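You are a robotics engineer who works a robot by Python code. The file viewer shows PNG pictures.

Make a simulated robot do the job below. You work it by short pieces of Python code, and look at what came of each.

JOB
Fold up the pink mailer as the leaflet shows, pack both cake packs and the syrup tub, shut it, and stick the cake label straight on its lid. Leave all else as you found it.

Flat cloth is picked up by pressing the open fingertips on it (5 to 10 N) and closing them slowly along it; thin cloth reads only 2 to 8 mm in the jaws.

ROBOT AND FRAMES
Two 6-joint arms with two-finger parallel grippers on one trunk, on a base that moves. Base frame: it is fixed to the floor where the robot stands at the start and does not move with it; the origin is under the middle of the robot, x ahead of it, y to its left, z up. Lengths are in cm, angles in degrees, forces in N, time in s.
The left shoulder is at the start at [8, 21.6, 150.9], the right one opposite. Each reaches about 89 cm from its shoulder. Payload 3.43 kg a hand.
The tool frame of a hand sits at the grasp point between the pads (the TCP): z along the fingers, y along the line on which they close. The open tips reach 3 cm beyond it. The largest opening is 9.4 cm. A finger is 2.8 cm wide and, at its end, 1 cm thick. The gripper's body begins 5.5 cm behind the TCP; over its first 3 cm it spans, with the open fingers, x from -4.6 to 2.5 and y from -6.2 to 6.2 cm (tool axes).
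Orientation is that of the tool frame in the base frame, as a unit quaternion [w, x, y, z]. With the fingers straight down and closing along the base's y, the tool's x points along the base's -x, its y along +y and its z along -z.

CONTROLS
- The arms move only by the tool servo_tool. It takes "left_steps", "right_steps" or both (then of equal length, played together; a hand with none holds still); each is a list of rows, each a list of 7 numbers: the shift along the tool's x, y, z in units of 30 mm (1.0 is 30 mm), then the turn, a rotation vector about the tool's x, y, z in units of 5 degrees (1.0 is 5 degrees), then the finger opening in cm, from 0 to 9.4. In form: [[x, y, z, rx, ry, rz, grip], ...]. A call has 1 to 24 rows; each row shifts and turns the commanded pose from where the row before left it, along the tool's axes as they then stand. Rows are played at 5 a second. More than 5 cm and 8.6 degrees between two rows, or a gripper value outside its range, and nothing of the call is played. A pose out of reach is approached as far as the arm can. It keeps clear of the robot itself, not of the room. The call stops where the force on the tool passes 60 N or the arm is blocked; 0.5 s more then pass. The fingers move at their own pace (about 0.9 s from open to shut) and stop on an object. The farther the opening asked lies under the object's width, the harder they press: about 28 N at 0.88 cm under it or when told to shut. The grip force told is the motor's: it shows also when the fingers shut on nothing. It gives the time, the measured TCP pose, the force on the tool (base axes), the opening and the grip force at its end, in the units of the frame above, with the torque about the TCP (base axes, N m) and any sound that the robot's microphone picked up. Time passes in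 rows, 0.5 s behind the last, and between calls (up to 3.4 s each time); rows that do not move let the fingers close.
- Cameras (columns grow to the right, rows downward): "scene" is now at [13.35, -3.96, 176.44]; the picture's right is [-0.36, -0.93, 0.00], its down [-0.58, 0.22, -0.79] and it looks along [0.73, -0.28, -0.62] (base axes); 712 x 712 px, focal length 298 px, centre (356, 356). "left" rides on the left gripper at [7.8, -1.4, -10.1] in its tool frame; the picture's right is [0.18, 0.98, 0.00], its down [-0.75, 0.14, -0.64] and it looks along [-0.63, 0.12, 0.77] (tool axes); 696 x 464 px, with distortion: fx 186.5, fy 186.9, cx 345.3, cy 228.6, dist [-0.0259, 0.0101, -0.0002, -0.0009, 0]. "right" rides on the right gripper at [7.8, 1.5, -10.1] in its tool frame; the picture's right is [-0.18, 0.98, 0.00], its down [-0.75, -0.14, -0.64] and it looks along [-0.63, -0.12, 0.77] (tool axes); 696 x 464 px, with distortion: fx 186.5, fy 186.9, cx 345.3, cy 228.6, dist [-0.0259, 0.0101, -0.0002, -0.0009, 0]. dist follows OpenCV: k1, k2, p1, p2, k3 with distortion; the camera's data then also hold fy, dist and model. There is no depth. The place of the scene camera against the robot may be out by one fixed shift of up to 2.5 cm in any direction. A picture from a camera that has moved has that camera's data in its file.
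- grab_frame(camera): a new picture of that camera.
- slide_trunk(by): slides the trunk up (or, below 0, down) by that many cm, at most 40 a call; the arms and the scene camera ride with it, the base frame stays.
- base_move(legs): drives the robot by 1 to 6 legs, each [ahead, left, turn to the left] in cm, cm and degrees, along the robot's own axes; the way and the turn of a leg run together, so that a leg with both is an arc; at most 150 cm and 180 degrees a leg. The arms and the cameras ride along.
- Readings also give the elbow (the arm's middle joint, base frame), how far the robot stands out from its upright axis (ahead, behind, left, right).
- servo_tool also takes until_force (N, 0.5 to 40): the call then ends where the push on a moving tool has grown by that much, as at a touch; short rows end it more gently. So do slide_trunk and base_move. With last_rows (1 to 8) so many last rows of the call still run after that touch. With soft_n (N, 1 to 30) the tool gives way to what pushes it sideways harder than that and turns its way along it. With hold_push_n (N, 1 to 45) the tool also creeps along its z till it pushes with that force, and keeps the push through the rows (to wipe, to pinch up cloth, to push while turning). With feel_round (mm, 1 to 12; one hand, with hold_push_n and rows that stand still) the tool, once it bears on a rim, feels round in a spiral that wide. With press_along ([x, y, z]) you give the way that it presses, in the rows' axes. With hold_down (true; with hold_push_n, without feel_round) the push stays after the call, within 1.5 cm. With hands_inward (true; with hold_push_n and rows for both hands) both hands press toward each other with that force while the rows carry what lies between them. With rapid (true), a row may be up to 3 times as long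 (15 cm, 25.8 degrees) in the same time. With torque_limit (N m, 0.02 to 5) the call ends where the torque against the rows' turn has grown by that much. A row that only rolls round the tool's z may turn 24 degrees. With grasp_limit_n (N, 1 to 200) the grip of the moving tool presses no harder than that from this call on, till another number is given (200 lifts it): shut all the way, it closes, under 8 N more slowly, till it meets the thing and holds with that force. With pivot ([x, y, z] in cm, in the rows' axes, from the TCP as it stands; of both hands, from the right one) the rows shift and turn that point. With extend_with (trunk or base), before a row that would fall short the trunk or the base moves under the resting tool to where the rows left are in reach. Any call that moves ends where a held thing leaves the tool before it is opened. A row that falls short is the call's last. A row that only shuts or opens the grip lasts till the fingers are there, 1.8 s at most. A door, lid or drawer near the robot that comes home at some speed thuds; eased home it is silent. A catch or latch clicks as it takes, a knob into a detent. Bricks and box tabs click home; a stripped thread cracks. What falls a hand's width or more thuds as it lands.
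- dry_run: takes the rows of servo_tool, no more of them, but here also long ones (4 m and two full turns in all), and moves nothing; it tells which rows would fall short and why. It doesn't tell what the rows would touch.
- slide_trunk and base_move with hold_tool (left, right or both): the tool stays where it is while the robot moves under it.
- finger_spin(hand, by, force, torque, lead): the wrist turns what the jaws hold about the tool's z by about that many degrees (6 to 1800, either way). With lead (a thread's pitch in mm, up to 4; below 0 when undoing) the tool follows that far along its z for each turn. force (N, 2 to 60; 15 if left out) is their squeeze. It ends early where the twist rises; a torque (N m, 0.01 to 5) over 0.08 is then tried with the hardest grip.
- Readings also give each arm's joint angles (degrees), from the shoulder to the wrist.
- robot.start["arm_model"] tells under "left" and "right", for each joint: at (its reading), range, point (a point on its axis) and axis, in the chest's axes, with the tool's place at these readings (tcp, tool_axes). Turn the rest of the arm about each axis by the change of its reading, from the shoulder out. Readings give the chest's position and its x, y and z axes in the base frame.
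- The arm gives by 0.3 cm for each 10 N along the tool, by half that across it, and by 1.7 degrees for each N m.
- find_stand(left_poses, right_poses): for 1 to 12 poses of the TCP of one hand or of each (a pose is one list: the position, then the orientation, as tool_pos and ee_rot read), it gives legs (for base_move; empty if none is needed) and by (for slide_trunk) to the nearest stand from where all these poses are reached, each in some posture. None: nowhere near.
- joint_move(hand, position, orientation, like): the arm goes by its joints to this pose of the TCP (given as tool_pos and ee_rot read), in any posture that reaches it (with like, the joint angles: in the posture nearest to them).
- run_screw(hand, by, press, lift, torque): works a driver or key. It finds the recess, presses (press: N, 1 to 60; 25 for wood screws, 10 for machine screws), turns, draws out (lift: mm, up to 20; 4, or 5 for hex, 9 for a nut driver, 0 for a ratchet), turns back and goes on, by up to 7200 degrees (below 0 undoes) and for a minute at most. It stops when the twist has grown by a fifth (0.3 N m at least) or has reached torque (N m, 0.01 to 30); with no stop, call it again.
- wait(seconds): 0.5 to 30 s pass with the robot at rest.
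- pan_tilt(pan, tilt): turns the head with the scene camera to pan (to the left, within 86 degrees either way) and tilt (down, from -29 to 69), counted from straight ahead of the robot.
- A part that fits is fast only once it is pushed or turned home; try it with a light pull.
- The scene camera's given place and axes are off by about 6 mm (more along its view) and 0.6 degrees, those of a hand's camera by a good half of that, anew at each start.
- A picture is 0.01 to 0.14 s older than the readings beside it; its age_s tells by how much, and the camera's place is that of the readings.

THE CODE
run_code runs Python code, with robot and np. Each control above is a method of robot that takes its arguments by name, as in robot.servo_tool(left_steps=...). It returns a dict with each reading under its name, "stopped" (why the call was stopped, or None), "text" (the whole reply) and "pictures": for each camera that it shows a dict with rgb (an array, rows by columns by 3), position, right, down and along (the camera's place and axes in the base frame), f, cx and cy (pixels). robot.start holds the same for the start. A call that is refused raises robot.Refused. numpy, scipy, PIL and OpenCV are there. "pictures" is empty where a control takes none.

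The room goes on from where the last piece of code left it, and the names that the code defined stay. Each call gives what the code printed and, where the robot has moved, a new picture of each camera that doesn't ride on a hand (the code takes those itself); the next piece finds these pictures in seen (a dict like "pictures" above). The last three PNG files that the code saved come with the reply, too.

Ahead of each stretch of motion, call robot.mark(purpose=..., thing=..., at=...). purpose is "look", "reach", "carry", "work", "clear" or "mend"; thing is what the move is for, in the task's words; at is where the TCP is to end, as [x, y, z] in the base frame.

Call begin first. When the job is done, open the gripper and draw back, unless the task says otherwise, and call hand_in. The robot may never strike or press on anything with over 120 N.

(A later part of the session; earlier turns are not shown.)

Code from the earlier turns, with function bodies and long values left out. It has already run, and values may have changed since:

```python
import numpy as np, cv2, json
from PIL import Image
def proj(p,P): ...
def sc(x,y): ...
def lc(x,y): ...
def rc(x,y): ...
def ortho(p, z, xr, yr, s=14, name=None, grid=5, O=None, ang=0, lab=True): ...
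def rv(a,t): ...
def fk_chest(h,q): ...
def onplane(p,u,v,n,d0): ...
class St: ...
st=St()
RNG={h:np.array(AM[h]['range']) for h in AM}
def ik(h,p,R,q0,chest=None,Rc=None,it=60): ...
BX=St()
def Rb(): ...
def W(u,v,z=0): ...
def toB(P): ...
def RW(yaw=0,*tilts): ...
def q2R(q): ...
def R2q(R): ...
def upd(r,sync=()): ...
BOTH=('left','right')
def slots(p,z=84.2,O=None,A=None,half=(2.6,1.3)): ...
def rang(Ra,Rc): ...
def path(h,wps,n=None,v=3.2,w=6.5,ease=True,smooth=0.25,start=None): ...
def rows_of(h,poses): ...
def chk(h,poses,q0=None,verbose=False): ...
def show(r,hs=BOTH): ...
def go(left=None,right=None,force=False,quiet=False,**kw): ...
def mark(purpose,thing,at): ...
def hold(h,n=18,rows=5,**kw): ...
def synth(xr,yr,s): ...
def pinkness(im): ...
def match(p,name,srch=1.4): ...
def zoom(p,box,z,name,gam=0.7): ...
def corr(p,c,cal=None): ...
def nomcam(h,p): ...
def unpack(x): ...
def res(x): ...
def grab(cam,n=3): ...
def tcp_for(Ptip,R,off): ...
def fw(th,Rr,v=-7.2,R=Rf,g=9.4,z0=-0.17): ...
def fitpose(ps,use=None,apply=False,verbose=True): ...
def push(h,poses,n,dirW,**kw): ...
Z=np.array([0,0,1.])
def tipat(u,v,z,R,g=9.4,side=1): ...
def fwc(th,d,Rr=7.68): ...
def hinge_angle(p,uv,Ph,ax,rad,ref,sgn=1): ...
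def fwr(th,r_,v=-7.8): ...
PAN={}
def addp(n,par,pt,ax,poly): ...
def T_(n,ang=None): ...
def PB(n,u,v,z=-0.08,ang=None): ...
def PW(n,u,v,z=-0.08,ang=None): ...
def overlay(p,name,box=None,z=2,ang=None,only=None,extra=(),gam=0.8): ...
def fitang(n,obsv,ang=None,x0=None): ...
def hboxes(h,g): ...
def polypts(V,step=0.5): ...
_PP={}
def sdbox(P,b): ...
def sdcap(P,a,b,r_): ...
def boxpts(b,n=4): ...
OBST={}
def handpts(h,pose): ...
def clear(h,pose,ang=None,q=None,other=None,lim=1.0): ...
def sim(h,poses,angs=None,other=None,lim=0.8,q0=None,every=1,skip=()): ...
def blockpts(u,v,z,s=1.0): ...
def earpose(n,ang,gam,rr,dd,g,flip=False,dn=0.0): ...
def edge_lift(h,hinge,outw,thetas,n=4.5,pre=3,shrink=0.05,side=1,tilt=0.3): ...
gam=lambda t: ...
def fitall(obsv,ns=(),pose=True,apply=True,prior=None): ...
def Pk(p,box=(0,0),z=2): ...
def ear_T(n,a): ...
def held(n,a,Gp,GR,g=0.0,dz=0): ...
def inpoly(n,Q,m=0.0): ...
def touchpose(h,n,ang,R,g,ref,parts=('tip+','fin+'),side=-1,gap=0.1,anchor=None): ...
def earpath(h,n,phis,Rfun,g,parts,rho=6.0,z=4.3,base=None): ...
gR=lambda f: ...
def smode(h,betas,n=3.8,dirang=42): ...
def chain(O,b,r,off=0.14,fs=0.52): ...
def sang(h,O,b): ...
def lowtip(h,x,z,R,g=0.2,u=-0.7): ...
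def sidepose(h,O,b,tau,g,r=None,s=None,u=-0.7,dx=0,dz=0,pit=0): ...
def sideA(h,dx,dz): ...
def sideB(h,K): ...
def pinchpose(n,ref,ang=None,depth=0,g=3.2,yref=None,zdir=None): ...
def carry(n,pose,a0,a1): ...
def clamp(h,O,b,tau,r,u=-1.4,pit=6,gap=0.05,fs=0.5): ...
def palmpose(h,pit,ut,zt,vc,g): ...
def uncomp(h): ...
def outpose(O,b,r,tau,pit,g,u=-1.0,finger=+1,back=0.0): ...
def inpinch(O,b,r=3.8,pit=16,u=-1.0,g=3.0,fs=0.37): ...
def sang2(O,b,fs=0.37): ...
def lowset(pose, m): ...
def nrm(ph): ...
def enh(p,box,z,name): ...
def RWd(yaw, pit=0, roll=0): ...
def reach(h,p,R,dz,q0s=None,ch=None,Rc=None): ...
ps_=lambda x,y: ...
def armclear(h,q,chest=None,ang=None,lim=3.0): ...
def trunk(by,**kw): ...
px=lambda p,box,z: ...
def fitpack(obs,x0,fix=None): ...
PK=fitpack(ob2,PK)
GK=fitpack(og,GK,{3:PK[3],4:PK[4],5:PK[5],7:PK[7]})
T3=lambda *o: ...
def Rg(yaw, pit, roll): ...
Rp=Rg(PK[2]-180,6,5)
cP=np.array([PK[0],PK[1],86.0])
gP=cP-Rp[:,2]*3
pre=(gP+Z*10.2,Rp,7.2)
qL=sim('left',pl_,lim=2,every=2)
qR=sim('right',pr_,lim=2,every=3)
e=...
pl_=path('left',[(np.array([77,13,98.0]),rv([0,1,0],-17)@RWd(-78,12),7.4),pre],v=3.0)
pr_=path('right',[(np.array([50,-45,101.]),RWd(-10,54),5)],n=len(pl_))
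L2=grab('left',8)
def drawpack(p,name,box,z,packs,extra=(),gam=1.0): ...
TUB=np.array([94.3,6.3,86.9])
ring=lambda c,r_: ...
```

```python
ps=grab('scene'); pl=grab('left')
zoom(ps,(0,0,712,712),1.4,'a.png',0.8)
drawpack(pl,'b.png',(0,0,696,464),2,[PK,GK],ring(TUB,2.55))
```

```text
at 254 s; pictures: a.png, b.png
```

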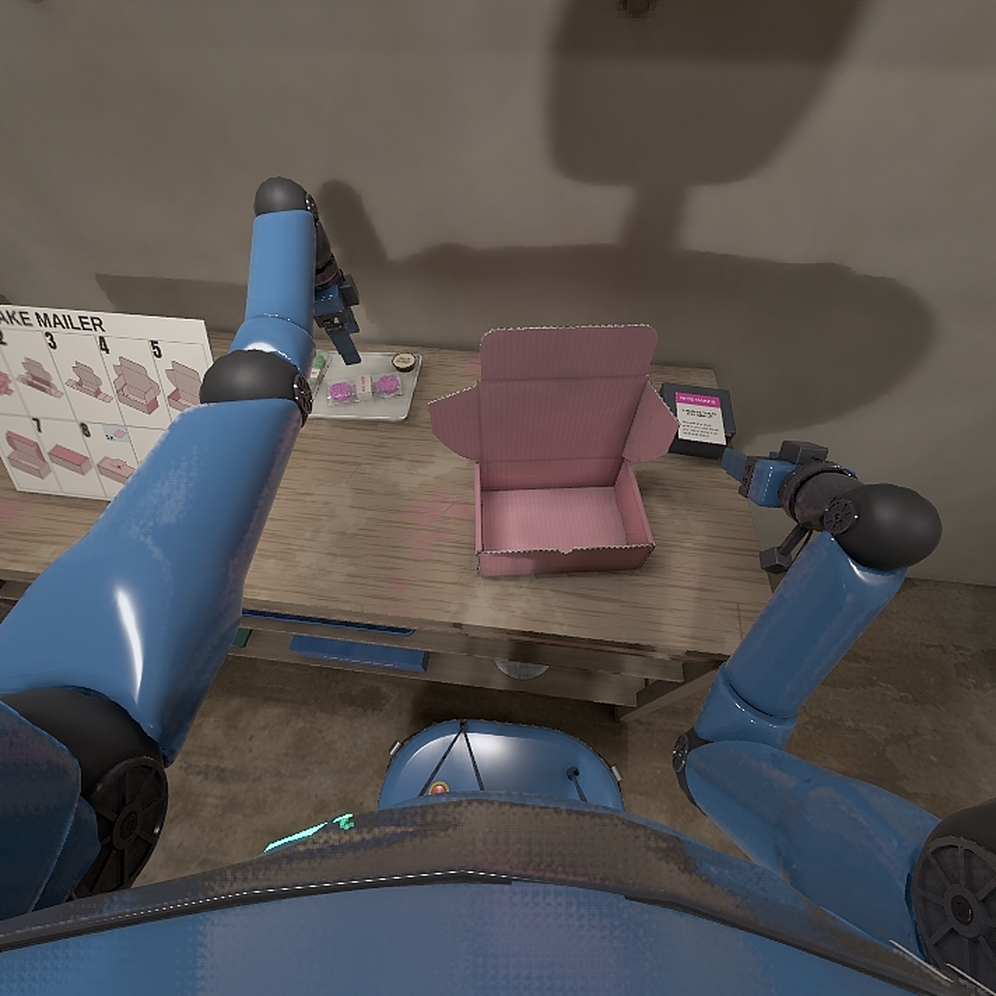

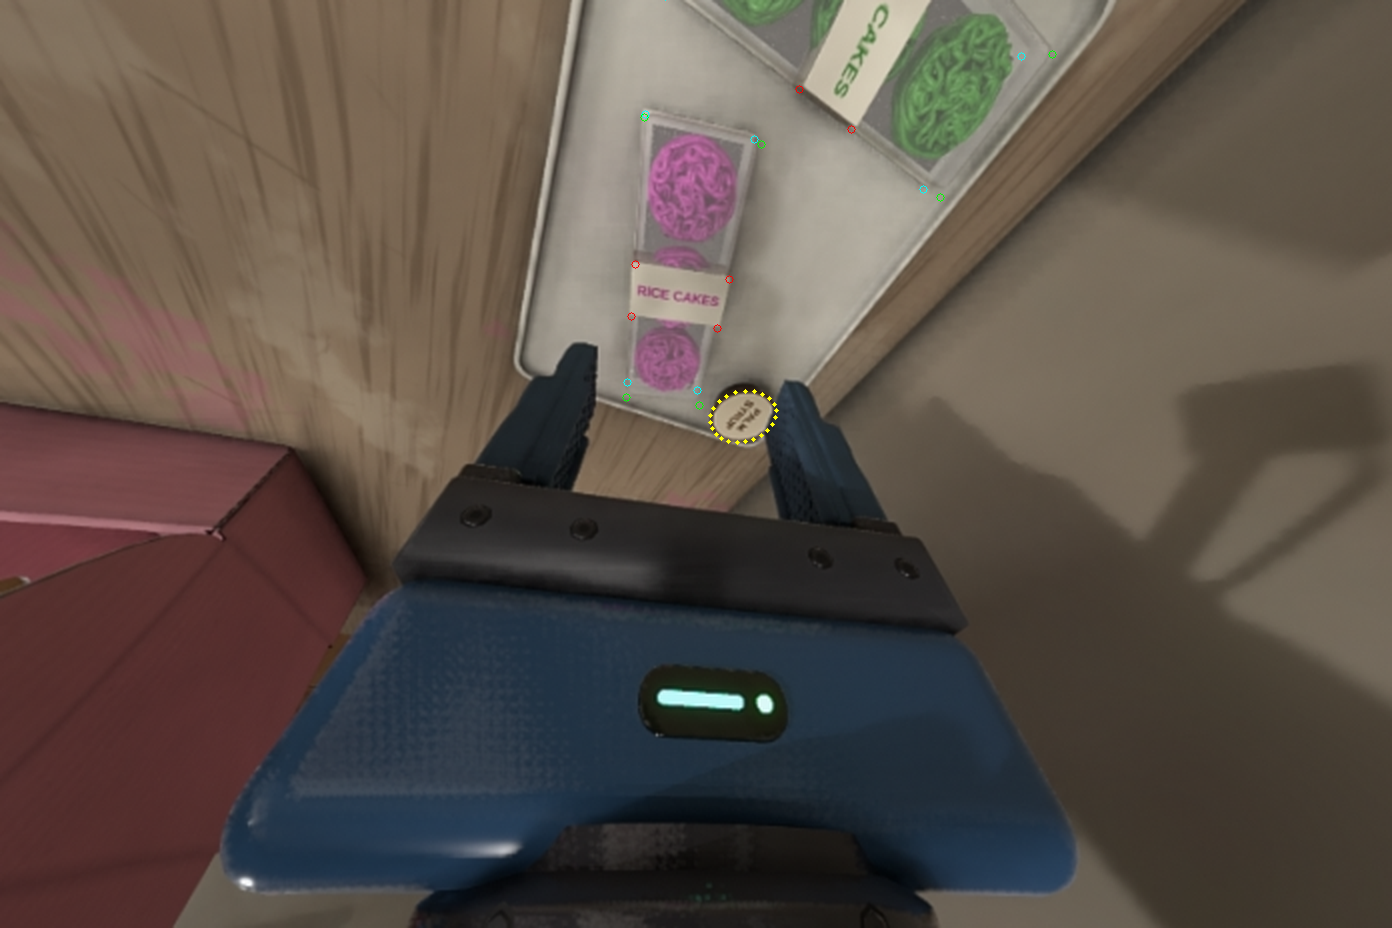

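```python
ch0=st.chest.copy()
st.chest=ch0-Z*6
P0=(st.cp['left']-Z*6,st.cR['left'],7.2)
pl_=path('left',[(gP+[0,0.1,-0.1],Rp,7.0)],start=P0,v=1.5)
q=sim('left',pl_)
print(armclear('left',q)[0], armclear('right',st.q['right'])[0])
print(clear('right',(st.p['right']-Z*6,st.R['right'],5),None,st.q['right'],None,3))
st.chest=ch0
```

```text
0 [33.9 34.2  7.6] q [ 12  71  34   5 -99 -85] dq0  {}
1 [33.9 34.3  6.5] q [ 13  70  33   5 -98 -85] dq1  {}
2 [33.9 34.3  5.2] q [ 13  69  32   6 -96 -85] dq1  {'tip-/tray': 0.26}
3 [33.9 34.4  4.1] q [ 13  69  31   6 -95 -85] dq1  {'tip+/tray': -0.26, 'tip-/tray': -0.12, 'tip-/table': 0.75}
4 [33.9 34.4  3.7] q [ 13  69  31   6 -94 -85] dq0  {'tip+/tray': -0.5, 'tip-/tray': -0.17, 'tip-/table': 0.37}
{} {}
{}
at 254 s; pictures: none, as the robot has not moved
```

```python
mark('reach','pink cake pack',gP)
trunk(-6)
r=go(left=path('left',[(gP+[0,0.1,-0.05],Rp,7.0)],v=1.5),until_force=3)
pl=grab('left'); drawpack(pl,'b.png',(150,50,550,330),3,[PK,GK],ring(TUB,2.55))
print(st.p['left'],st.p['left']+3*st.R['left'][:,2])
```

```text
t 254.9 stopped: None
  left B [33.95 34.19  8.03] err [0. 0. 0.] dR 0.0 F [-0.1 -0.1 -0.2] M [-0.01 -0.01  0.  ] w 7.28 gf 0.0 q [  13.   71.    0.   35.    6. -100.  -85.]
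  right B [ -0.72 -26.16   9.87] err [0. 0. 0.] dR 0.0 F [-0.68 -0.72 -0.9 ] M [ 0.06  0.01 -0.01] w 4.99 gf 0.1 q [ 18.   7.   0. 143.  15. -97. -10.]
  > stops so far: 1, the hardest at 110 N
[  6.02  -6.53 116.96]
t 257.5 stopped: stopped in row 5 (left hand): the force on the tool changed by as much as was asked; the commanded pose now lies on the row's line, as far along as the tool got
  left B [34.12 34.47  3.82] err [0. 0. 0.] dR 0.0 F [ 0.22 -0.49  1.6 ] M [ 0.01  0.04 -0.03] w 7.09 gf 0.2 q [ 13.  69.   0.  31.   5. -94. -85.]
  right B [ -0.72 -26.16   9.82] err [ 0.    0.   -0.05] dR 0.0 F [-0.1  0.1 -0.8] M [-0.01 -0.01 -0.02] w 4.99 gf 0.1 q [ 18.   7.   0. 143.  15. -97. -10.]
  > left joints allow a turn about the tool's z of: [80.0, -250.0]
  > stops so far: 1, the hardest at 110 N
  > stopped in row 5 (left hand): the force on the tool changed by as much as was asked; the commanded pose now lies on the row's line, as far along as the tool got
[86.87 14.49 89.02] [87.17 14.22 86.05]
at 257 s; pictures: scene, b.png
```

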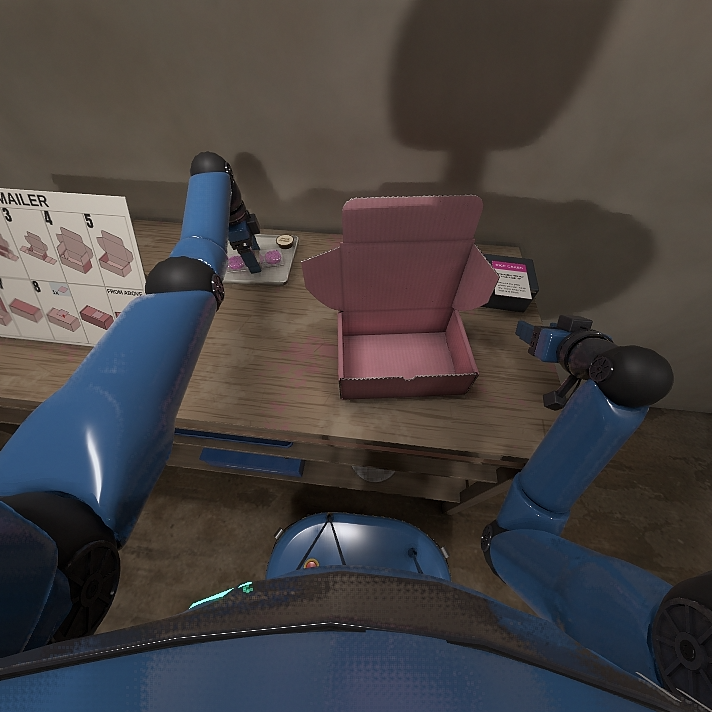

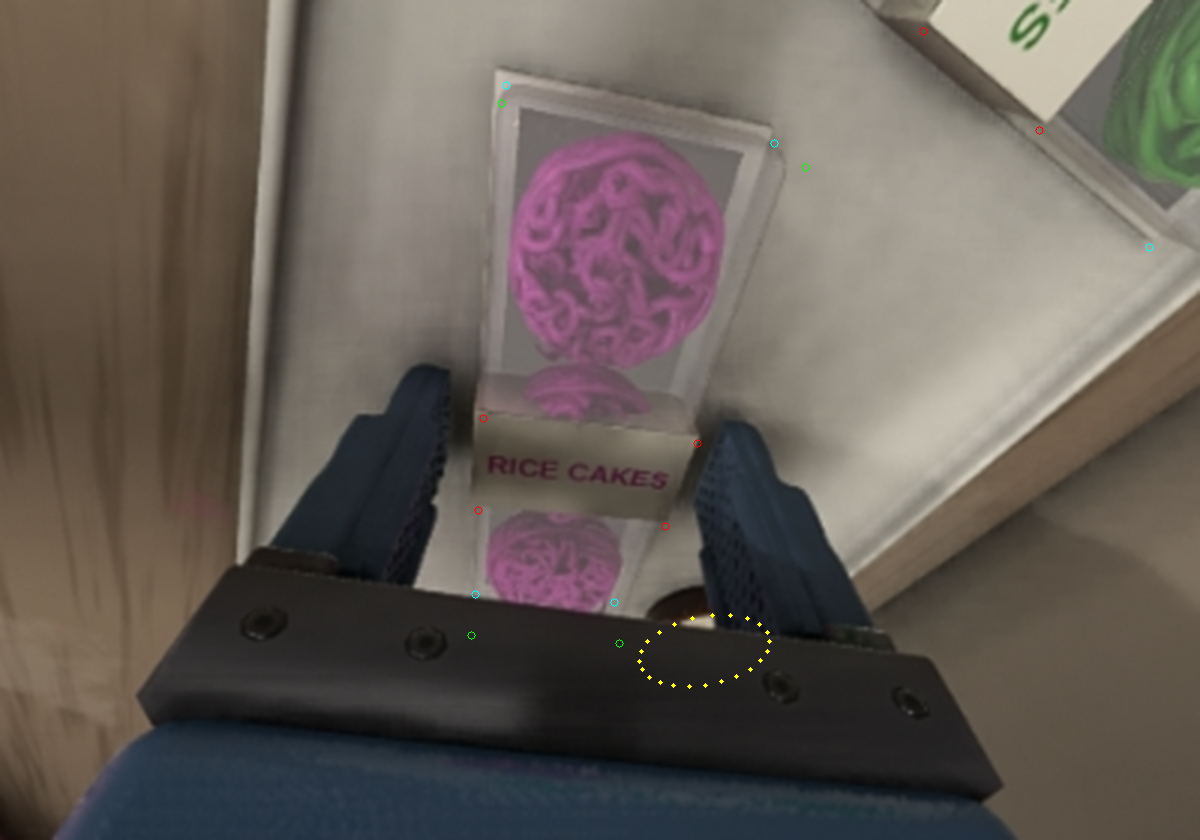

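```python
p0=st.cp['left'].copy(); R0=st.cR['left']
r=go(left=[(p0,R0,3.5)]*3,grasp_limit_n=14)
pl=grab('left'); drawpack(pl,'b.png',(150,50,550,330),3,[PK,GK],ring(TUB,2.55))
```

```text
t 259.2 stopped: None
  left B [34.15 34.46  3.82] err [ 0.03 -0.01  0.  ] dR 0.2 F [0.3  0.01 0.1 ] M [ 0.01 -0.01  0.  ] w 5.45 gf 13.2 q [ 13.  70.   0.  30.   5. -94. -85.]
  right B [ -0.72 -26.16   9.82] err [ 0.    0.   -0.05] dR 0.0 F [ 0.39  0.21 -0.7 ] M [-0.02 -0.01  0.02] w 4.99 gf 0.0 q [ 18.   7.   0. 143.  15. -97. -10.]
  > left joints allow a turn about the tool's z of: [80.0, -250.0]
  > stops so far: 1, the hardest at 110 N
at 259 s; pictures: scene, b.png
```

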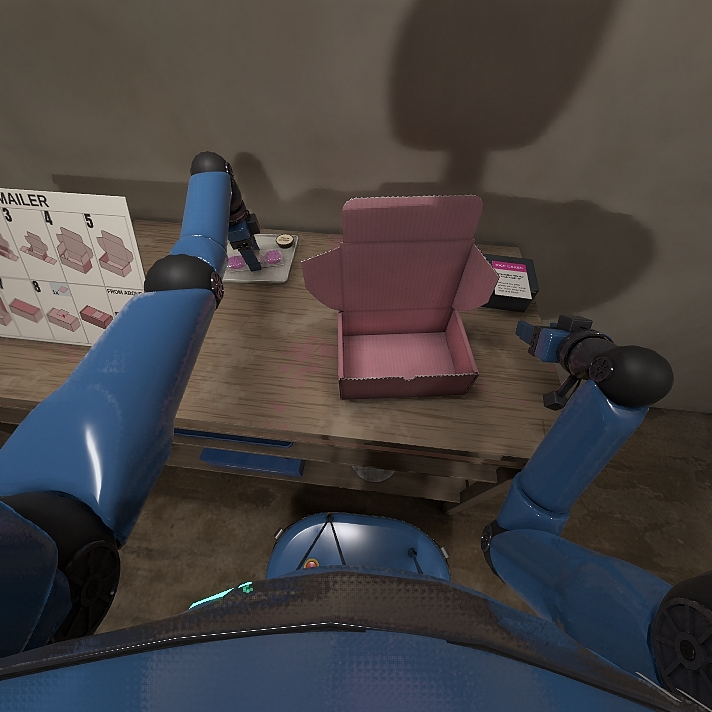

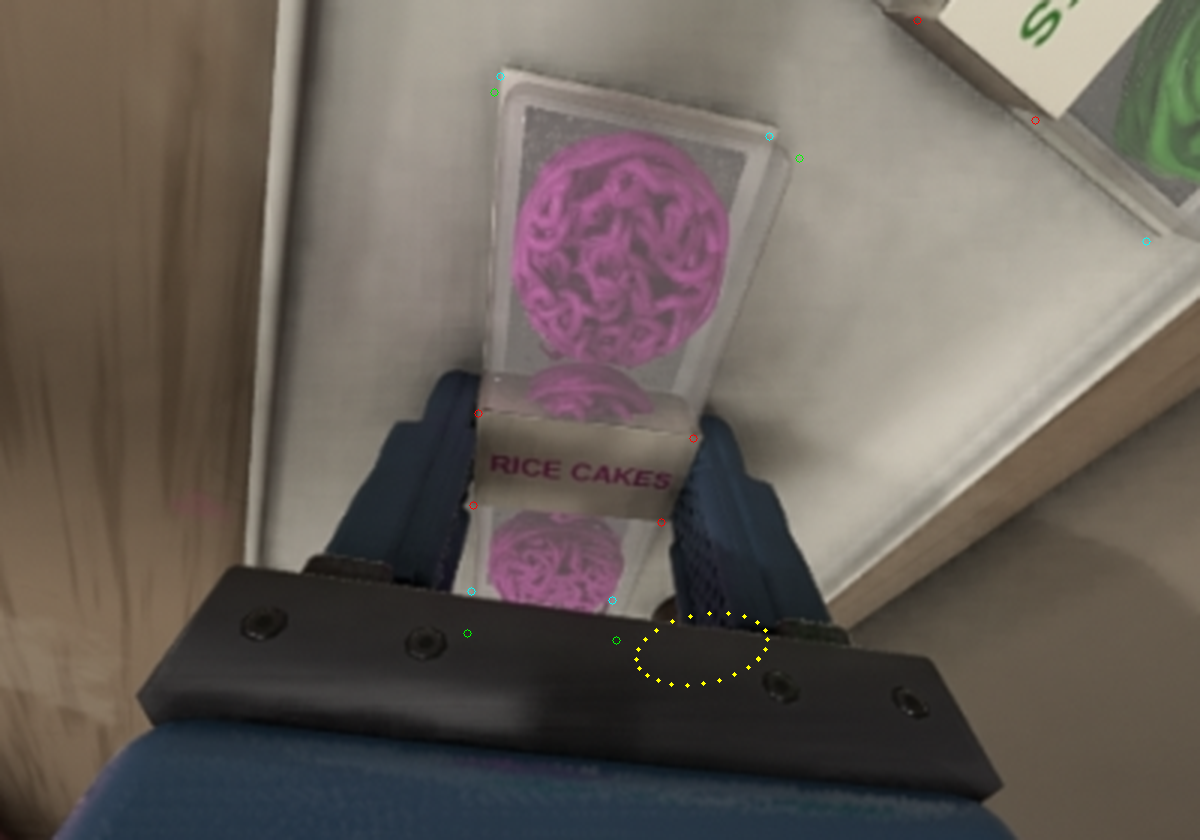

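```python
def hold(h,c,yaw,dims):
    R=st.R[h]; return dict(c=R.T@(np.array(c)-st.p[h]),R=R.T@rv([0,0,1],yaw),b=np.array([[-d/2,d/2] for d in dims]))
def loadclear(L,pose,extra=None,lim=1.5,ang=None):
    p,R,g=pose; c=p+R@L['c']; RL=R@L['R']; S={}
    for n in PAN:
        Rr,t=T_(n,ang); S[n]=(_PP[n]@Rr.T+t)@Rb().T+BX.O
    S.update(OBST); out={}
    for n,P in S.items():
        d=sdbox((P-c)@RL,L['b']).min()
        if d<lim: out[n]=round(float(d),2)
    return out
def placepose(L,R,u,v,gap=0.05,g=3.5):
    RL=R@L['R']; low=np.abs(RL[2])@L['b'][:,1]
    return (W(u,v,low+gap)-R@L['c'],R,g)
LP=hold('left',[87.15,14.1,86.4],97,(14.85,5.25,1.8)); print(LP)
ch0=st.chest.copy()
for dz in (14,18,22,26):
  for roll in (2,):
    R=Rg(-90+BX.A,6,roll); pp=placepose(LP,R,-2.9,2.6)
    for up in (0,9):
        q,e,er,pts=reach('left',pp[0]+Z*up,R,dz,[np.array([-30,0,0,120,0,-100,-50.])])
        print(dz,roll,up,q.round(),round(e,2),round(er,2),armclear('left',q,ch0+Z*dz)[0],{k:float(v) for k,v in clear('left',(pp[0]+Z*up,R,6.0),None,None,None,1).items()})
print(RNG['left'])
```

```text
{'c': array([-0.15, -0.02,  2.66]), 'R': array([[ 1.  , -0.01, -0.1 ],
       [-0.  , -1.  ,  0.08],
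       [-0.1 , -0.08, -0.99]]), 'b': array([[-7.42,  7.42],
       [-2.62,  2.62],
       [-0.9 ,  0.9 ]])}
14 2 0 [ -31.   12.    0.  108.    4. -115.  -49.] 0.0 0.0 {} {'tip+/base': 0.76, 'tip-/base': 0.52, 'tip-/F': 0.83, 'fin-/F': 0.1, 'tip+/table': 0.92, 'tip-/table': 0.68}
14 2 9 [ -31.   20.    0.  117.    5. -115.  -47.] 5.91 16.55 {} {}
18 2 0 [ -31.   10.    0.  103.    4. -108.  -49.] 0.0 0.0 {} {'tip+/base': 0.76, 'tip-/base': 0.52, 'tip-/F': 0.83, 'fin-/F': 0.1, 'tip+/table': 0.92, 'tip-/table': 0.68}
18 2 9 [ -31.   16.    0.  113.    4. -115.  -48.] 3.13 8.75 {} {}
22 2 0 [ -31.    9.    0.   98.    3. -101.  -50.] 0.0 0.0 {} {'tip+/base': 0.76, 'tip-/base': 0.52, 'tip-/F': 0.83, 'fin-/F': 0.1, 'tip+/table': 0.92, 'tip-/table': 0.68}
22 2 9 [ -31.   13.    0.  109.    4. -115.  -49.] 0.56 1.56 {} {}
26 2 0 [-31.   8.   0.  92.   3. -94. -50.] 0.0 0.0 {} {'tip+/base': 0.76, 'tip-/base': 0.52, 'tip-/F': 0.83, 'fin-/F': 0.1, 'tip+/table': 0.92, 'tip-/table': 0.68}
26 2 9 [ -31.   11.    0.  105.    4. -110.  -49.] 0.0 0.0 {} {}
[[-107.  107.]
 [ -66.  124.]
 [   0.    0.]
 [   2.  147.]
 [-164.  164.]
 [-115.  115.]
 [-172.  172.]]
at 259 s; pictures: none, as the robot has not moved
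```

```python
R=Rg(-90+BX.A,6,2); pp=placepose(LP,R,-2.9,2.6)
mark('carry','pink cake pack',pp[0])
trunk(24)
pl=grab('left'); ps=grab('scene')
def drawload(p,L,h,name,box,z,gam=1.0):
    im=np.array(Image.fromarray((255*(p['rgb']/255.)**gam).astype(np.uint8)).crop(box).resize((int((box[2]-box[0])*z),int((box[3]-box[1])*z)),Image.LANCZOS))
    c=st.p[h]+st.R[h]@L['c']; RL=st.R[h]@L['R']
    for s in np.ndindex(2,2,2):
        P=c+RL@np.array([L['b'][i,s[i]] for i in range(3)])
        cv2.circle(im,tuple(((proj(p,P)+.5-box[:2])*z).astype(int)),4,(0,255,0) if s[2] else (0,255,255),1)
    Image.fromarray(im).save(name)
drawload(pl,LP,'left','b.png',(150,50,550,330),3)
overlay(ps,'a.png',(280,290,500,460),6)
```

```text
t 262.8 stopped: None
  left B [33.97 34.37 27.57] err [0. 0. 0.] dR 0.0 F [ 0.1  0.  -0.5] M [-0.02  0.01 -0.02] w 5.45 gf 13.1 q [ 13.  69.   0.  30.   5. -94. -85.]
  right B [ -0.76 -26.27  33.62] err [0. 0. 0.] dR 0.0 F [-0.23  0.89 -0.5 ] M [ 0.05 -0.01  0.07] w 4.99 gf 0.0 q [ 18.   7.   0. 143.  15. -97. -10.]
  > stops so far: 1, the hardest at 110 N
[  6.08  -6.47 140.8 ]
at 263 s; pictures: scene, b.png, a.png
```

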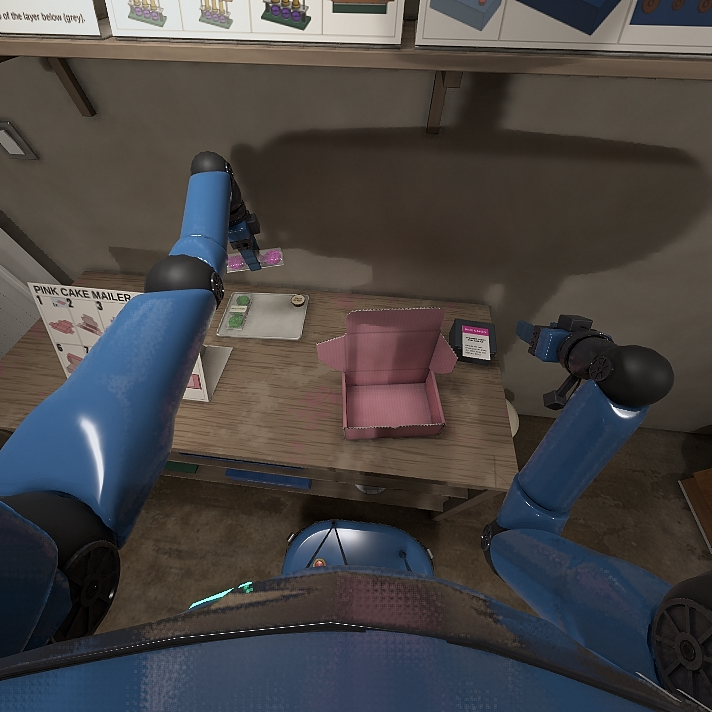

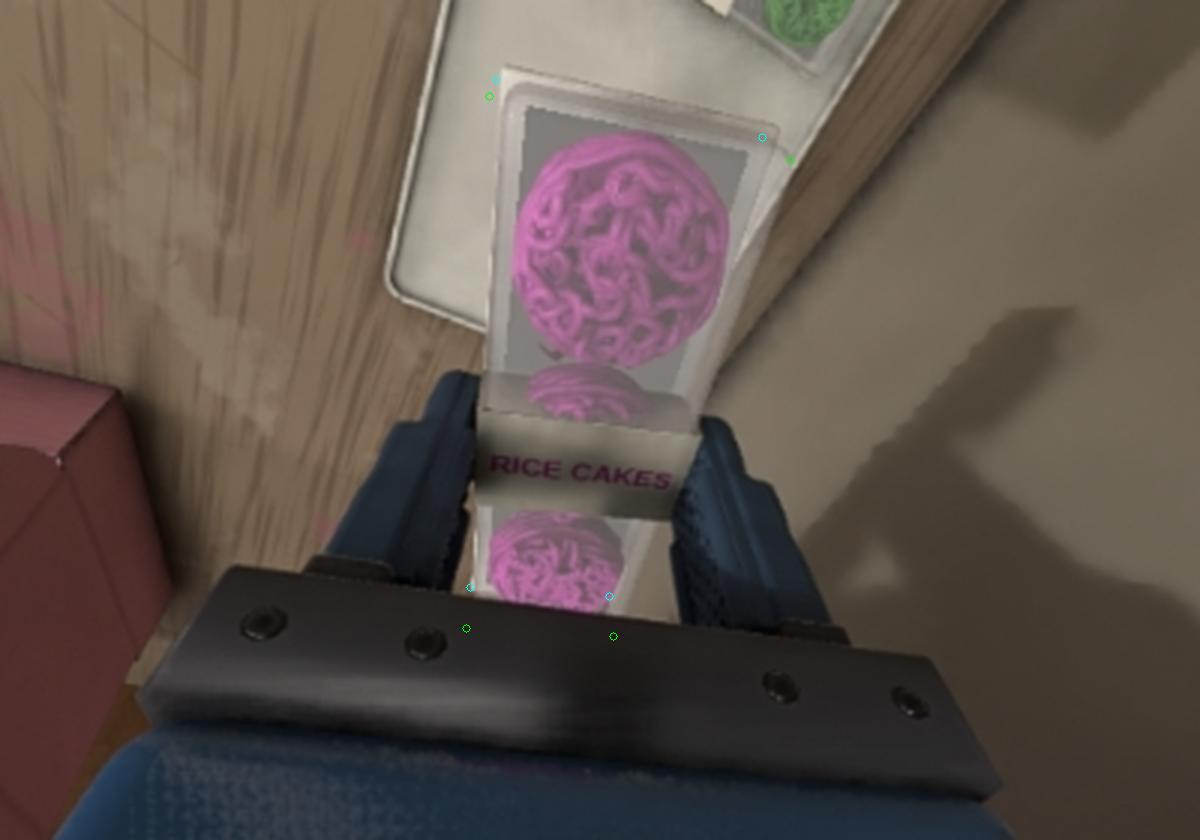

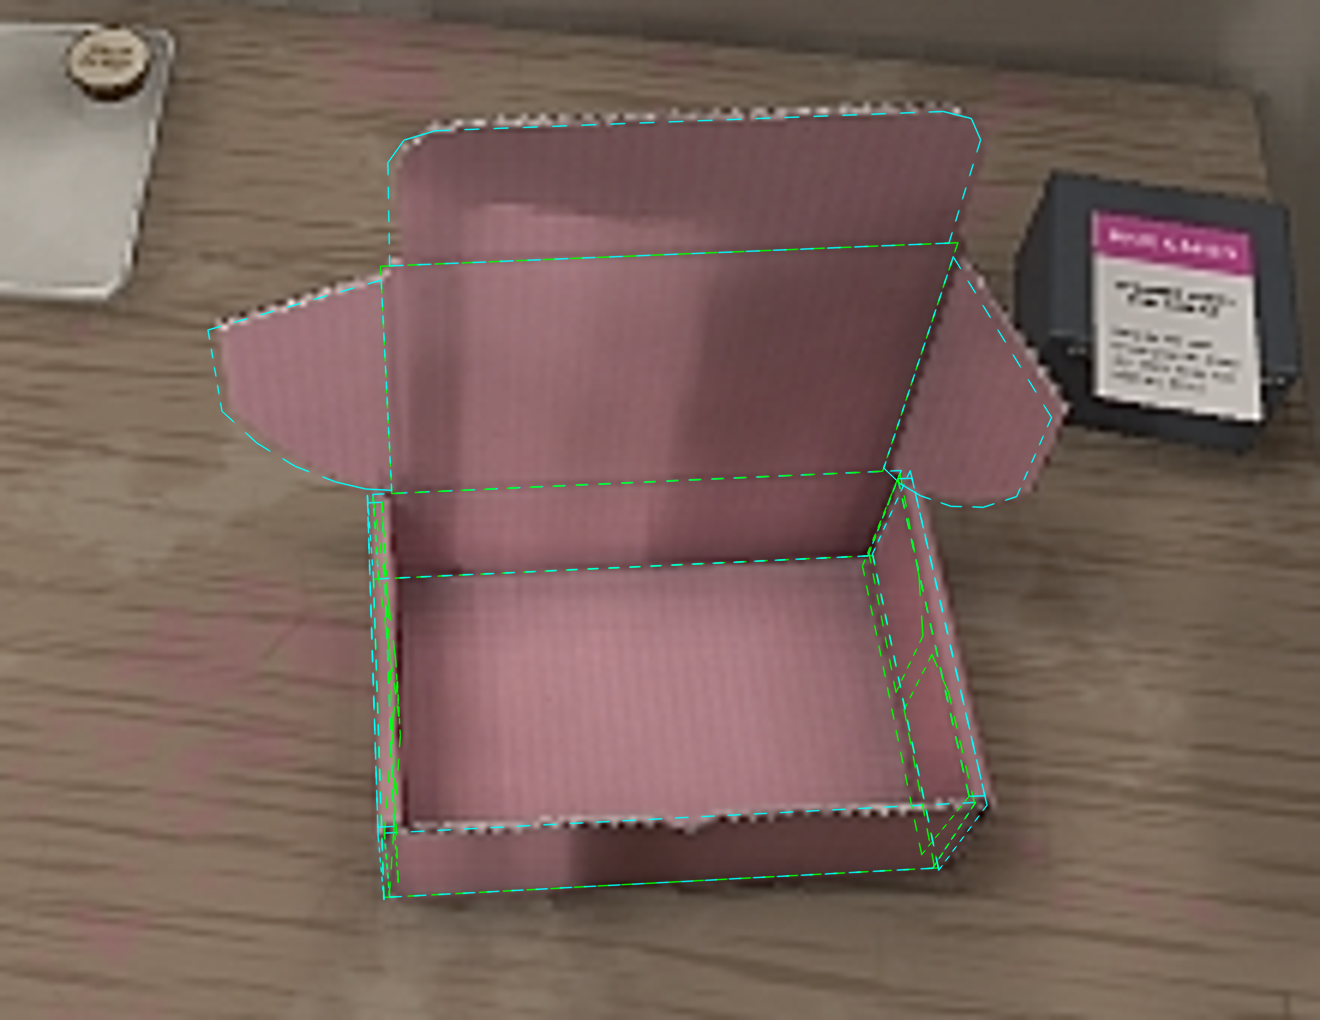

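```python
BX.O=BX.O+Rb()@[0,-0.3,0]
LP['c']=LP['c']+[0.15,0.1,0]
Rpl=Rg(-90+BX.A,6,2); pp=placepose(LP,Rpl,-2.85,2.4)
Ra=Rg(-90+BX.A,6,5)
over=(pp[0]+Z*9.6+Rb()@[0.6,0,0],Ra,3.5)
cpath=path('left',[(W(7,29.5,21),Rg(-88,8,9),3.5),(W(-1.5,17,14.5),Rg(-91,7,8),3.5),over],v=3.6,smooth=0.4)
def simL(h,poses,L,w,every=1,**kw):
    q=st.q[h] if 'q0' not in kw else kw.pop('q0')
    for i,ps_ in enumerate(poses):
        q1,e,er,_=ik(h,ps_[0],ps_[1],q); dq=np.abs(q1-q).max(); q=q1
        if i%every and i!=len(poses)-1 and e<.15 and er<.6: continue
        c={k:float(v) for k,v in clear(h,(ps_[0],ps_[1],max(w,ps_[2])),None,q,None,kw.get('lim',1.0)).items()}
        print(i,toB(ps_[0]).round(1),np.delete(q,2).round().astype(int),'dq%d'%dq,'!!UNREACH %.1f %.1f'%(e,er) if e>.15 or er>.6 else '',c,'L',loadclear(L,ps_,lim=2.0) if L else '',armclear(h,q)[0])
    return q
q=simL('left',cpath,LP,5.45)
dpath=path('left',[(pp[0]+Z*5,Rpl,3.5),pp],start=over,v=2.2)
q=simL('left',dpath,LP,5.45,q0=q)
```

```text
0 [33.1 34.5 27.4] [ 13  65  39   5 -98 -85] dq8  {} L {} {}
1 [30.4 34.  26.7] [  12   57   54    6 -105  -84] dq15  {} L {} {}
2 [26.9 33.3 25.9] [  12   49   69    6 -111  -84] dq14  {} L {} {}
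3 [23.4 32.6 25. ] [  12   42   80    7 -115  -84] dq11  {} L {} {}
4 [19.9 32.  24.1] [  11   36   90    7 -115  -83] dq9 !!UNREACH 1.2 3.5 {} L {} {}
5 [16.4 31.2 23.2] [  11   30   99    8 -115  -83] dq8 !!UNREACH 2.1 5.8 {} L {} {}
6 [13.2 30.1 22.3] [  10   25  106    8 -115  -82] dq7 !!UNREACH 2.6 7.2 {} L {} {}
7 [10.2 28.7 21.2] [   8   20  112    8 -115  -81] dq6 !!UNREACH 2.7 7.5 {} L {} {}
8 [ 7.5 27.  20.1] [   6   15  117    8 -115  -79] dq4 !!UNREACH 2.5 7.0 {} L {'wL': 1.18} {}
9 [ 5.  25.  18.8] [   2   11  120    7 -115  -77] dq4 !!UNREACH 2.2 6.2 {} L {'wL': -0.13} {}
10 [ 2.9 22.6 17.7] [  -2    8  122    6 -115  -74] dq4 !!UNREACH 1.7 4.8 {} L {'wL': 1.98} {}
11 [ 1.3 19.7 16.6] [  -7    6  123    5 -115  -71] dq5 !!UNREACH 1.1 3.0 {} L {} {}
12 [ 0.1 16.6 15.6] [ -13    5  122    4 -115  -66] dq5 !!UNREACH 0.4 1.2 {} L {} {}
13 [-1.  13.3 14.8] [ -18    5  120    3 -115  -62] dq5  {} L {} {}
14 [-1.9 10.  14. ] [ -24    6  117    2 -114  -57] dq5  {} L {} {}
15 [-2.2  6.3 13.7] [ -28    9  113    2 -113  -53] dq4  {} L {} {}
16 [-2.4  3.6 13.4] [ -32   11  109    1 -113  -50] dq3  {} L {} {}
17 [-2.4  2.7 13.4] [ -33   12  108    1 -112  -49] dq1  {} L {} {}
0 [-2.5  2.7 12.8] [ -32   12  107    2 -112  -49] dq0  {} L {} {}
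1 [-2.7  2.7 11. ] [ -32   11  105    2 -109  -49] dq2  {} L {'eFL': 1.69, 'eBL': 1.97, 'SL': 1.77, 'IL': 1.77} {}
2 [-2.9  2.7  8.6] [ -32   10  101    3 -106  -49] dq3  {'fin-/F': 0.63} L {'eFL': 1.42, 'eBL': 1.6, 'SL': 1.95, 'IL': 1.77} {}
3 [-3.   2.7  6.2] [ -32   10   98    3 -102  -49] dq4  {'fin-/F': 0.41} L {'eFL': 1.41, 'eBL': 1.61, 'IL': 1.76} {}
4 [-3.   2.7  4.4] [-32   9  95   3 -99 -49] dq3  {'fin-/F': 0.35} L {'base': 0.75, 'eFL': 1.41, 'eBL': 1.59, 'IL': 1.77} {}
5 [-3.   2.7  3.8] [-32   9  94   3 -98 -49] dq1  {'tip+/base': 0.73, 'tip-/base': 0.52, 'fin-/F': 0.33, 'tip+/table': 0.93, 'tip-/table': 0.7} L {'base': 0.16, 'eFL': 1.41, 'eBL': 1.59, 'IL': 1.77} {}
at 263 s; pictures: none, as the robot has not moved
```

```python
cpath=path('left',[(W(12,32.5,18),Rg(-87,7,12),3.5),(W(0,27,14.2),Rg(-90,7,11),3.5),(W(-2.8,15,13.6),Rg(-91,6,8),3.5),over],v=3.8,smooth=0.4)
q=simL('left',cpath,LP,5.45)
```

```text
0 [33.1 34.6 27.2] [ 13  65  39   5 -98 -85] dq8  {} L {} {}
1 [30.4 34.3 26. ] [  13   56   55    6 -104  -85] dq15  {} L {} {}
2 [26.8 34.  24.5] [  13   47   69    6 -109  -85] dq14  {} L {} {}
3 [23.3 33.6 22.9] [  13   40   81    6 -112  -85] dq11  {} L {} {}
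4 [19.7 33.2 21.4] [  13   33   91    7 -114  -85] dq9  {} L {} {}
5 [16.2 32.6 19.9] [  12   26   99    7 -114  -85] dq8  {} L {} {}
6 [12.7 31.8 18.6] [  12   19  107    7 -114  -85] dq7  {} L {} {}
7 [ 9.2 30.8 17.3] [  11   14  113    7 -114  -85] dq6  {} L {} {}
8 [ 6.  29.3 16.2] [   8    9  118    7 -114  -84] dq5  {} L {} {}
9 [ 3.3 27.2 15.3] [   5    4  121    6 -114  -82] dq4  {} L {} {}
10 [ 1.1 24.5 14.6] [   0    1  124    5 -113  -78] dq4  {} L {} {}
11 [-0.6 21.5 14.1] [  -6    0  125    4 -113  -73] dq5  {} L {} {}
12 [-1.6 18.1 13.8] [ -12    0  124    3 -113  -68] dq6  {} L {} {}
13 [-2.1 14.3 13.7] [ -18    2  121    2 -114  -62] dq6  {} L {} {}
14 [-2.5 10.5 13.5] [ -24    5  118    1 -114  -57] dq5  {} L {} {}
15 [-2.5  6.6 13.4] [ -29    8  113    1 -113  -53] dq4  {} L {} {}
16 [-2.5  3.6 13.4] [ -32   11  109    1 -113  -50] dq4  {} L {} {}
17 [-2.4  2.7 13.4] [ -33   12  108    1 -112  -49] dq1  {} L {} {}
at 263 s; pictures: none, as the robot has not moved
```

```python
r=go(left=cpath)
pl=grab('left'); ps=grab('scene')
overlay(pl,'b.png',(0,0,696,464),2,only=['base','F','B','lid','SL','SR','wL','wR'])
```

```text
t 266.9 stopped: None
  left B [-2.59  2.58 13.38] err [-0.17 -0.09  0.02] dR 0.4 F [ 0.01 -0.4  -0.1 ] M [0.01 0.01 0.02] w 5.45 gf 12.9 q [ -33.   12.    0.  108.    1. -112.  -48.]
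  right B [ -0.82 -25.96  33.64] err [-0.06  0.01  0.02] dR 0.0 F [ 0.1  0.1 -0.7] M [-0.    0.01 -0.02] w 4.99 gf 0.0 q [ 18.   7.   0. 143.  15. -98.  -9.]
  > left joints allow a turn about the tool's z of: [120.0, -220.0]
  > stops so far: 1, the hardest at 110 N
at 267 s; pictures: scene, b.png
```

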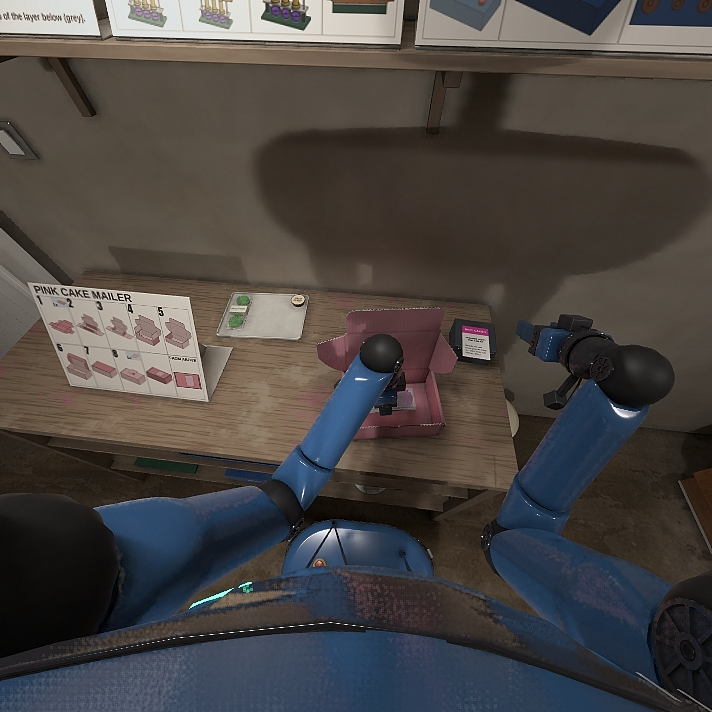

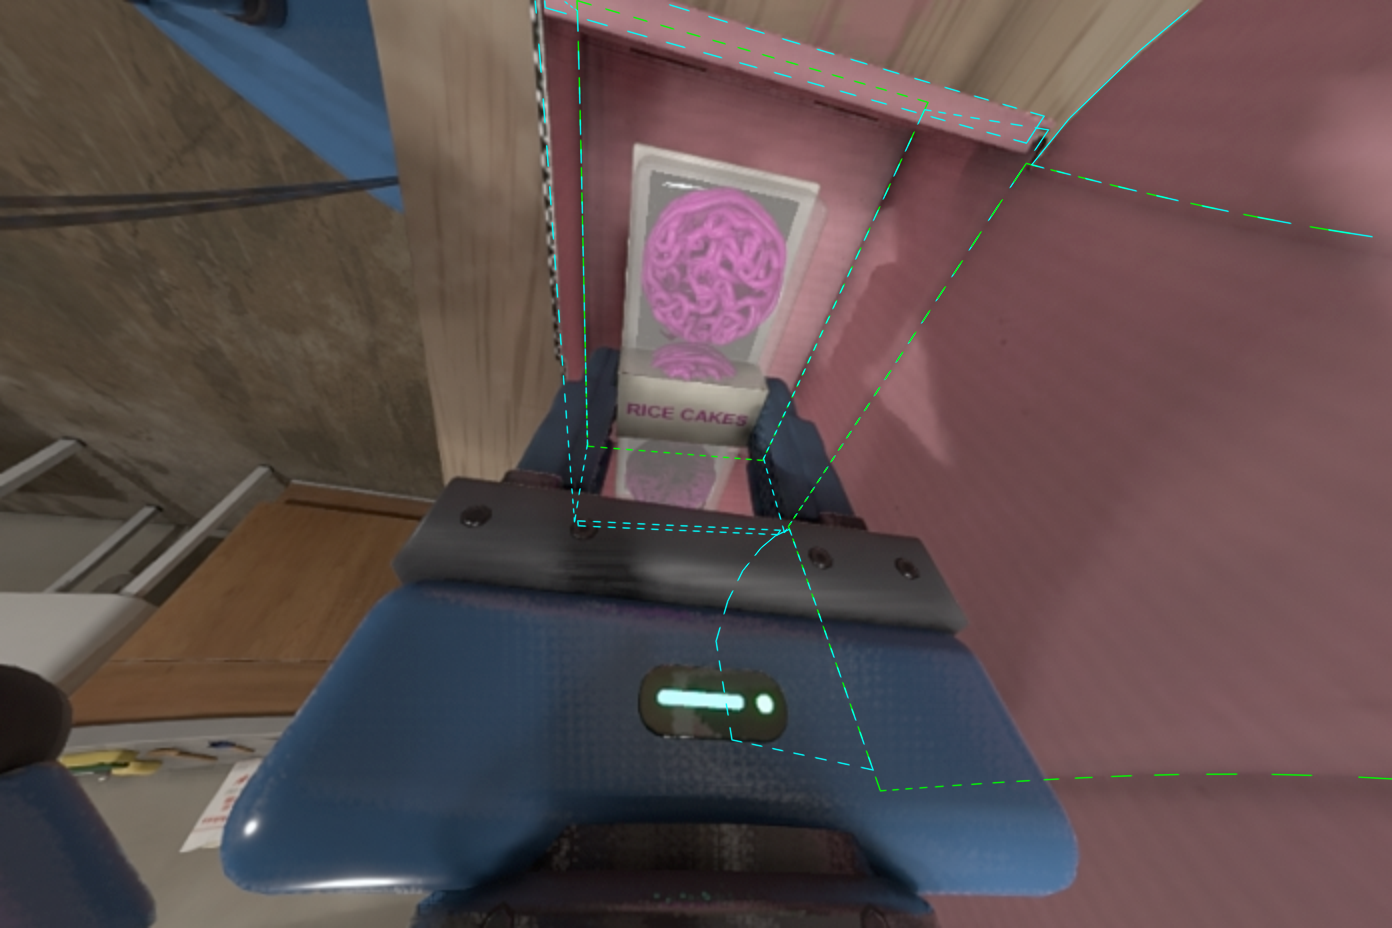

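```python
pp=placepose(LP,Rpl,-2.8,2.3,gap=-0.1)
dpath=path('left',[(pp[0]+Z*5,Rpl,3.5),(pp[0]+Z*1.3,Rpl,3.5)],v=2.6)
r=go(left=dpath,quiet=True)
print(r['stopped'],st.f['left'])
r=go(left=path('left',[pp],n=2,ease=False),until_force=2.5)
pl=grab('left'); overlay(pl,'b.png',(0,0,696,464),2,only=['base','F','B','lid','SL','SR'])
```

```text
None [-0.5  0.5 -0.6]
t 269.1 stopped: None
  left B [-2.79  2.45  3.89] err [ 0.18 -0.12  0.28] dR 0.4 F [ 0.59  0.42 -0.6 ] M [-0.    0.01  0.02] w 5.45 gf 12.9 q [-32.   9.   0.  94.   3. -98. -49.]
  right B [ -0.81 -25.99  33.63] err [-0.05 -0.02  0.01] dR 0.0 F [ 0.9   0.03 -0.3 ] M [ 0.02  0.01 -0.04] w 4.99 gf 0.1 q [ 18.   7.   0. 143.  15. -98.  -9.]
  > left joints allow a turn about the tool's z of: [120.0, -220.0]
  > stops so far: 1, the hardest at 110 N
at 269 s; pictures: scene, b.png
```

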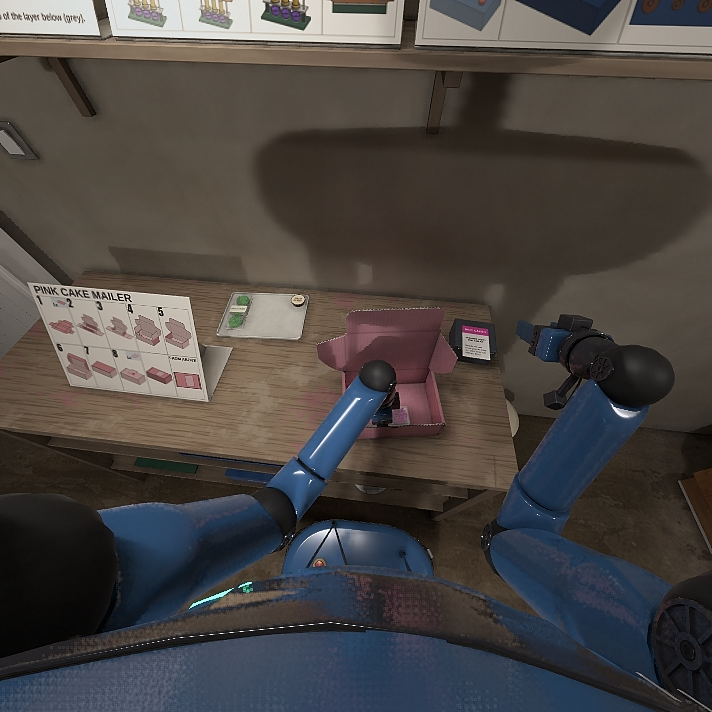

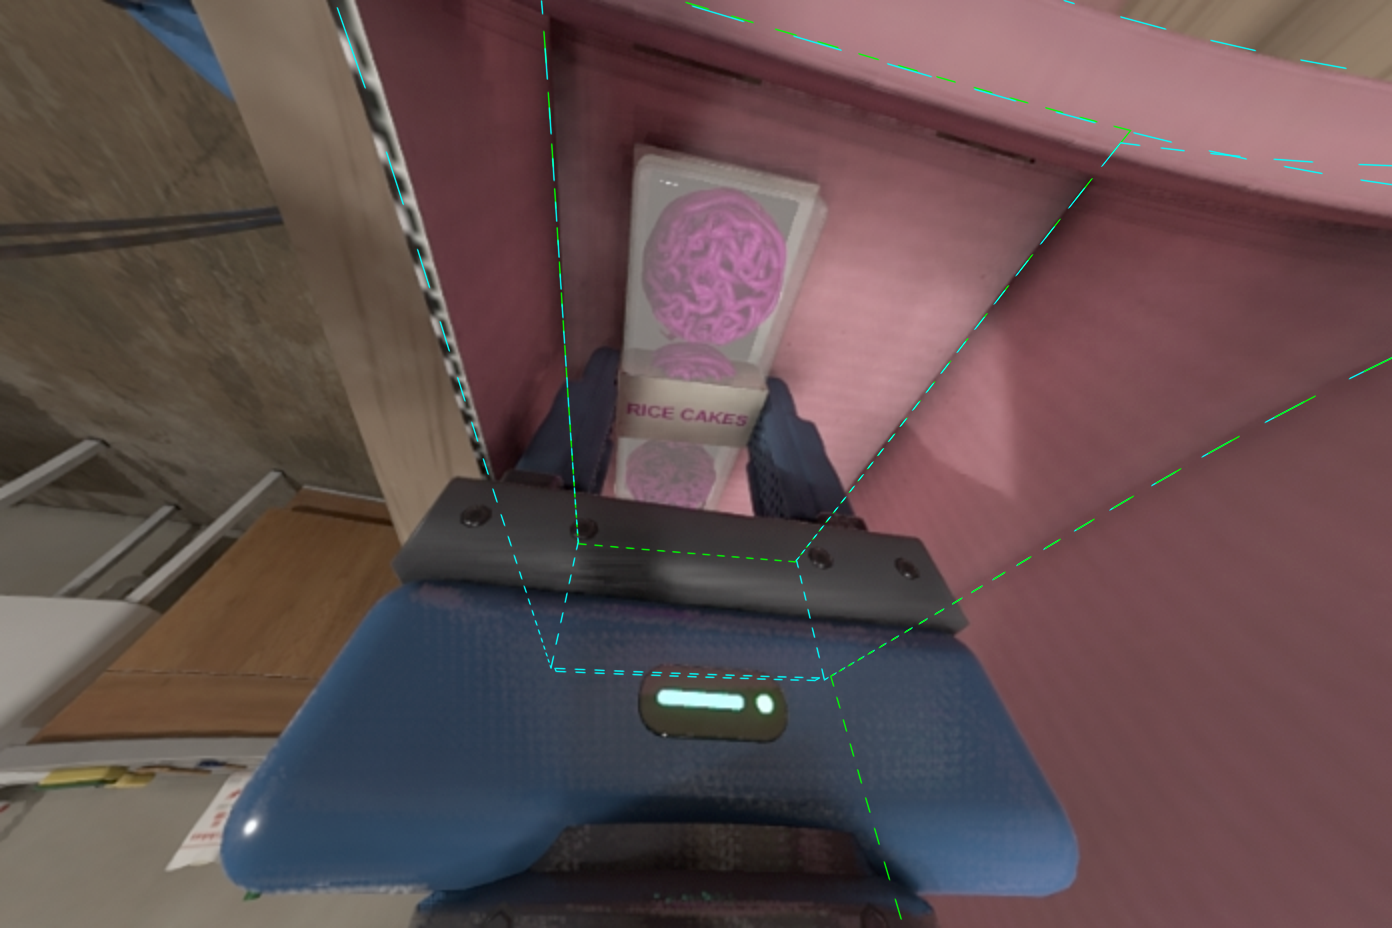

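```python
upd(st.r,BOTH)
p0=st.cp['left'].copy(); R0=st.cR['left']
r=go(left=[(p0-Z*0.3,R0,3.5),(p0-Z*0.6,R0,3.5)],until_force=2)
```

```text
t 270.1 stopped: stopped in row 2 (left hand): the force on the tool changed by as much as was asked; the commanded pose now lies on the row's line, as far along as the tool got
  left B [-2.77  2.4   3.62] err [0. 0. 0.] dR 0.0 F [ 0.03 -0.8  -0.5 ] M [ 0.   -0.02 -0.04] w 5.43 gf 11.7 q [-32.   9.   0.  94.   3. -97. -49.]
  right B [ -0.78 -26.01  33.61] err [ 0.03 -0.02 -0.02] dR 0.2 F [-1.11  0.36 -0.1 ] M [ 0.02  0.02 -0.02] w 4.99 gf 0.1 q [ 18.   7.   0. 143.  15. -98.  -9.]
  > left joints allow a turn about the tool's z of: [120.0, -220.0]
  > stops so far: 1, the hardest at 110 N
  > stopped in row 2 (left hand): the force on the tool changed by as much as was asked; the commanded pose now lies on the row's line, as far along as the tool got
at 270 s; pictures: scene
```

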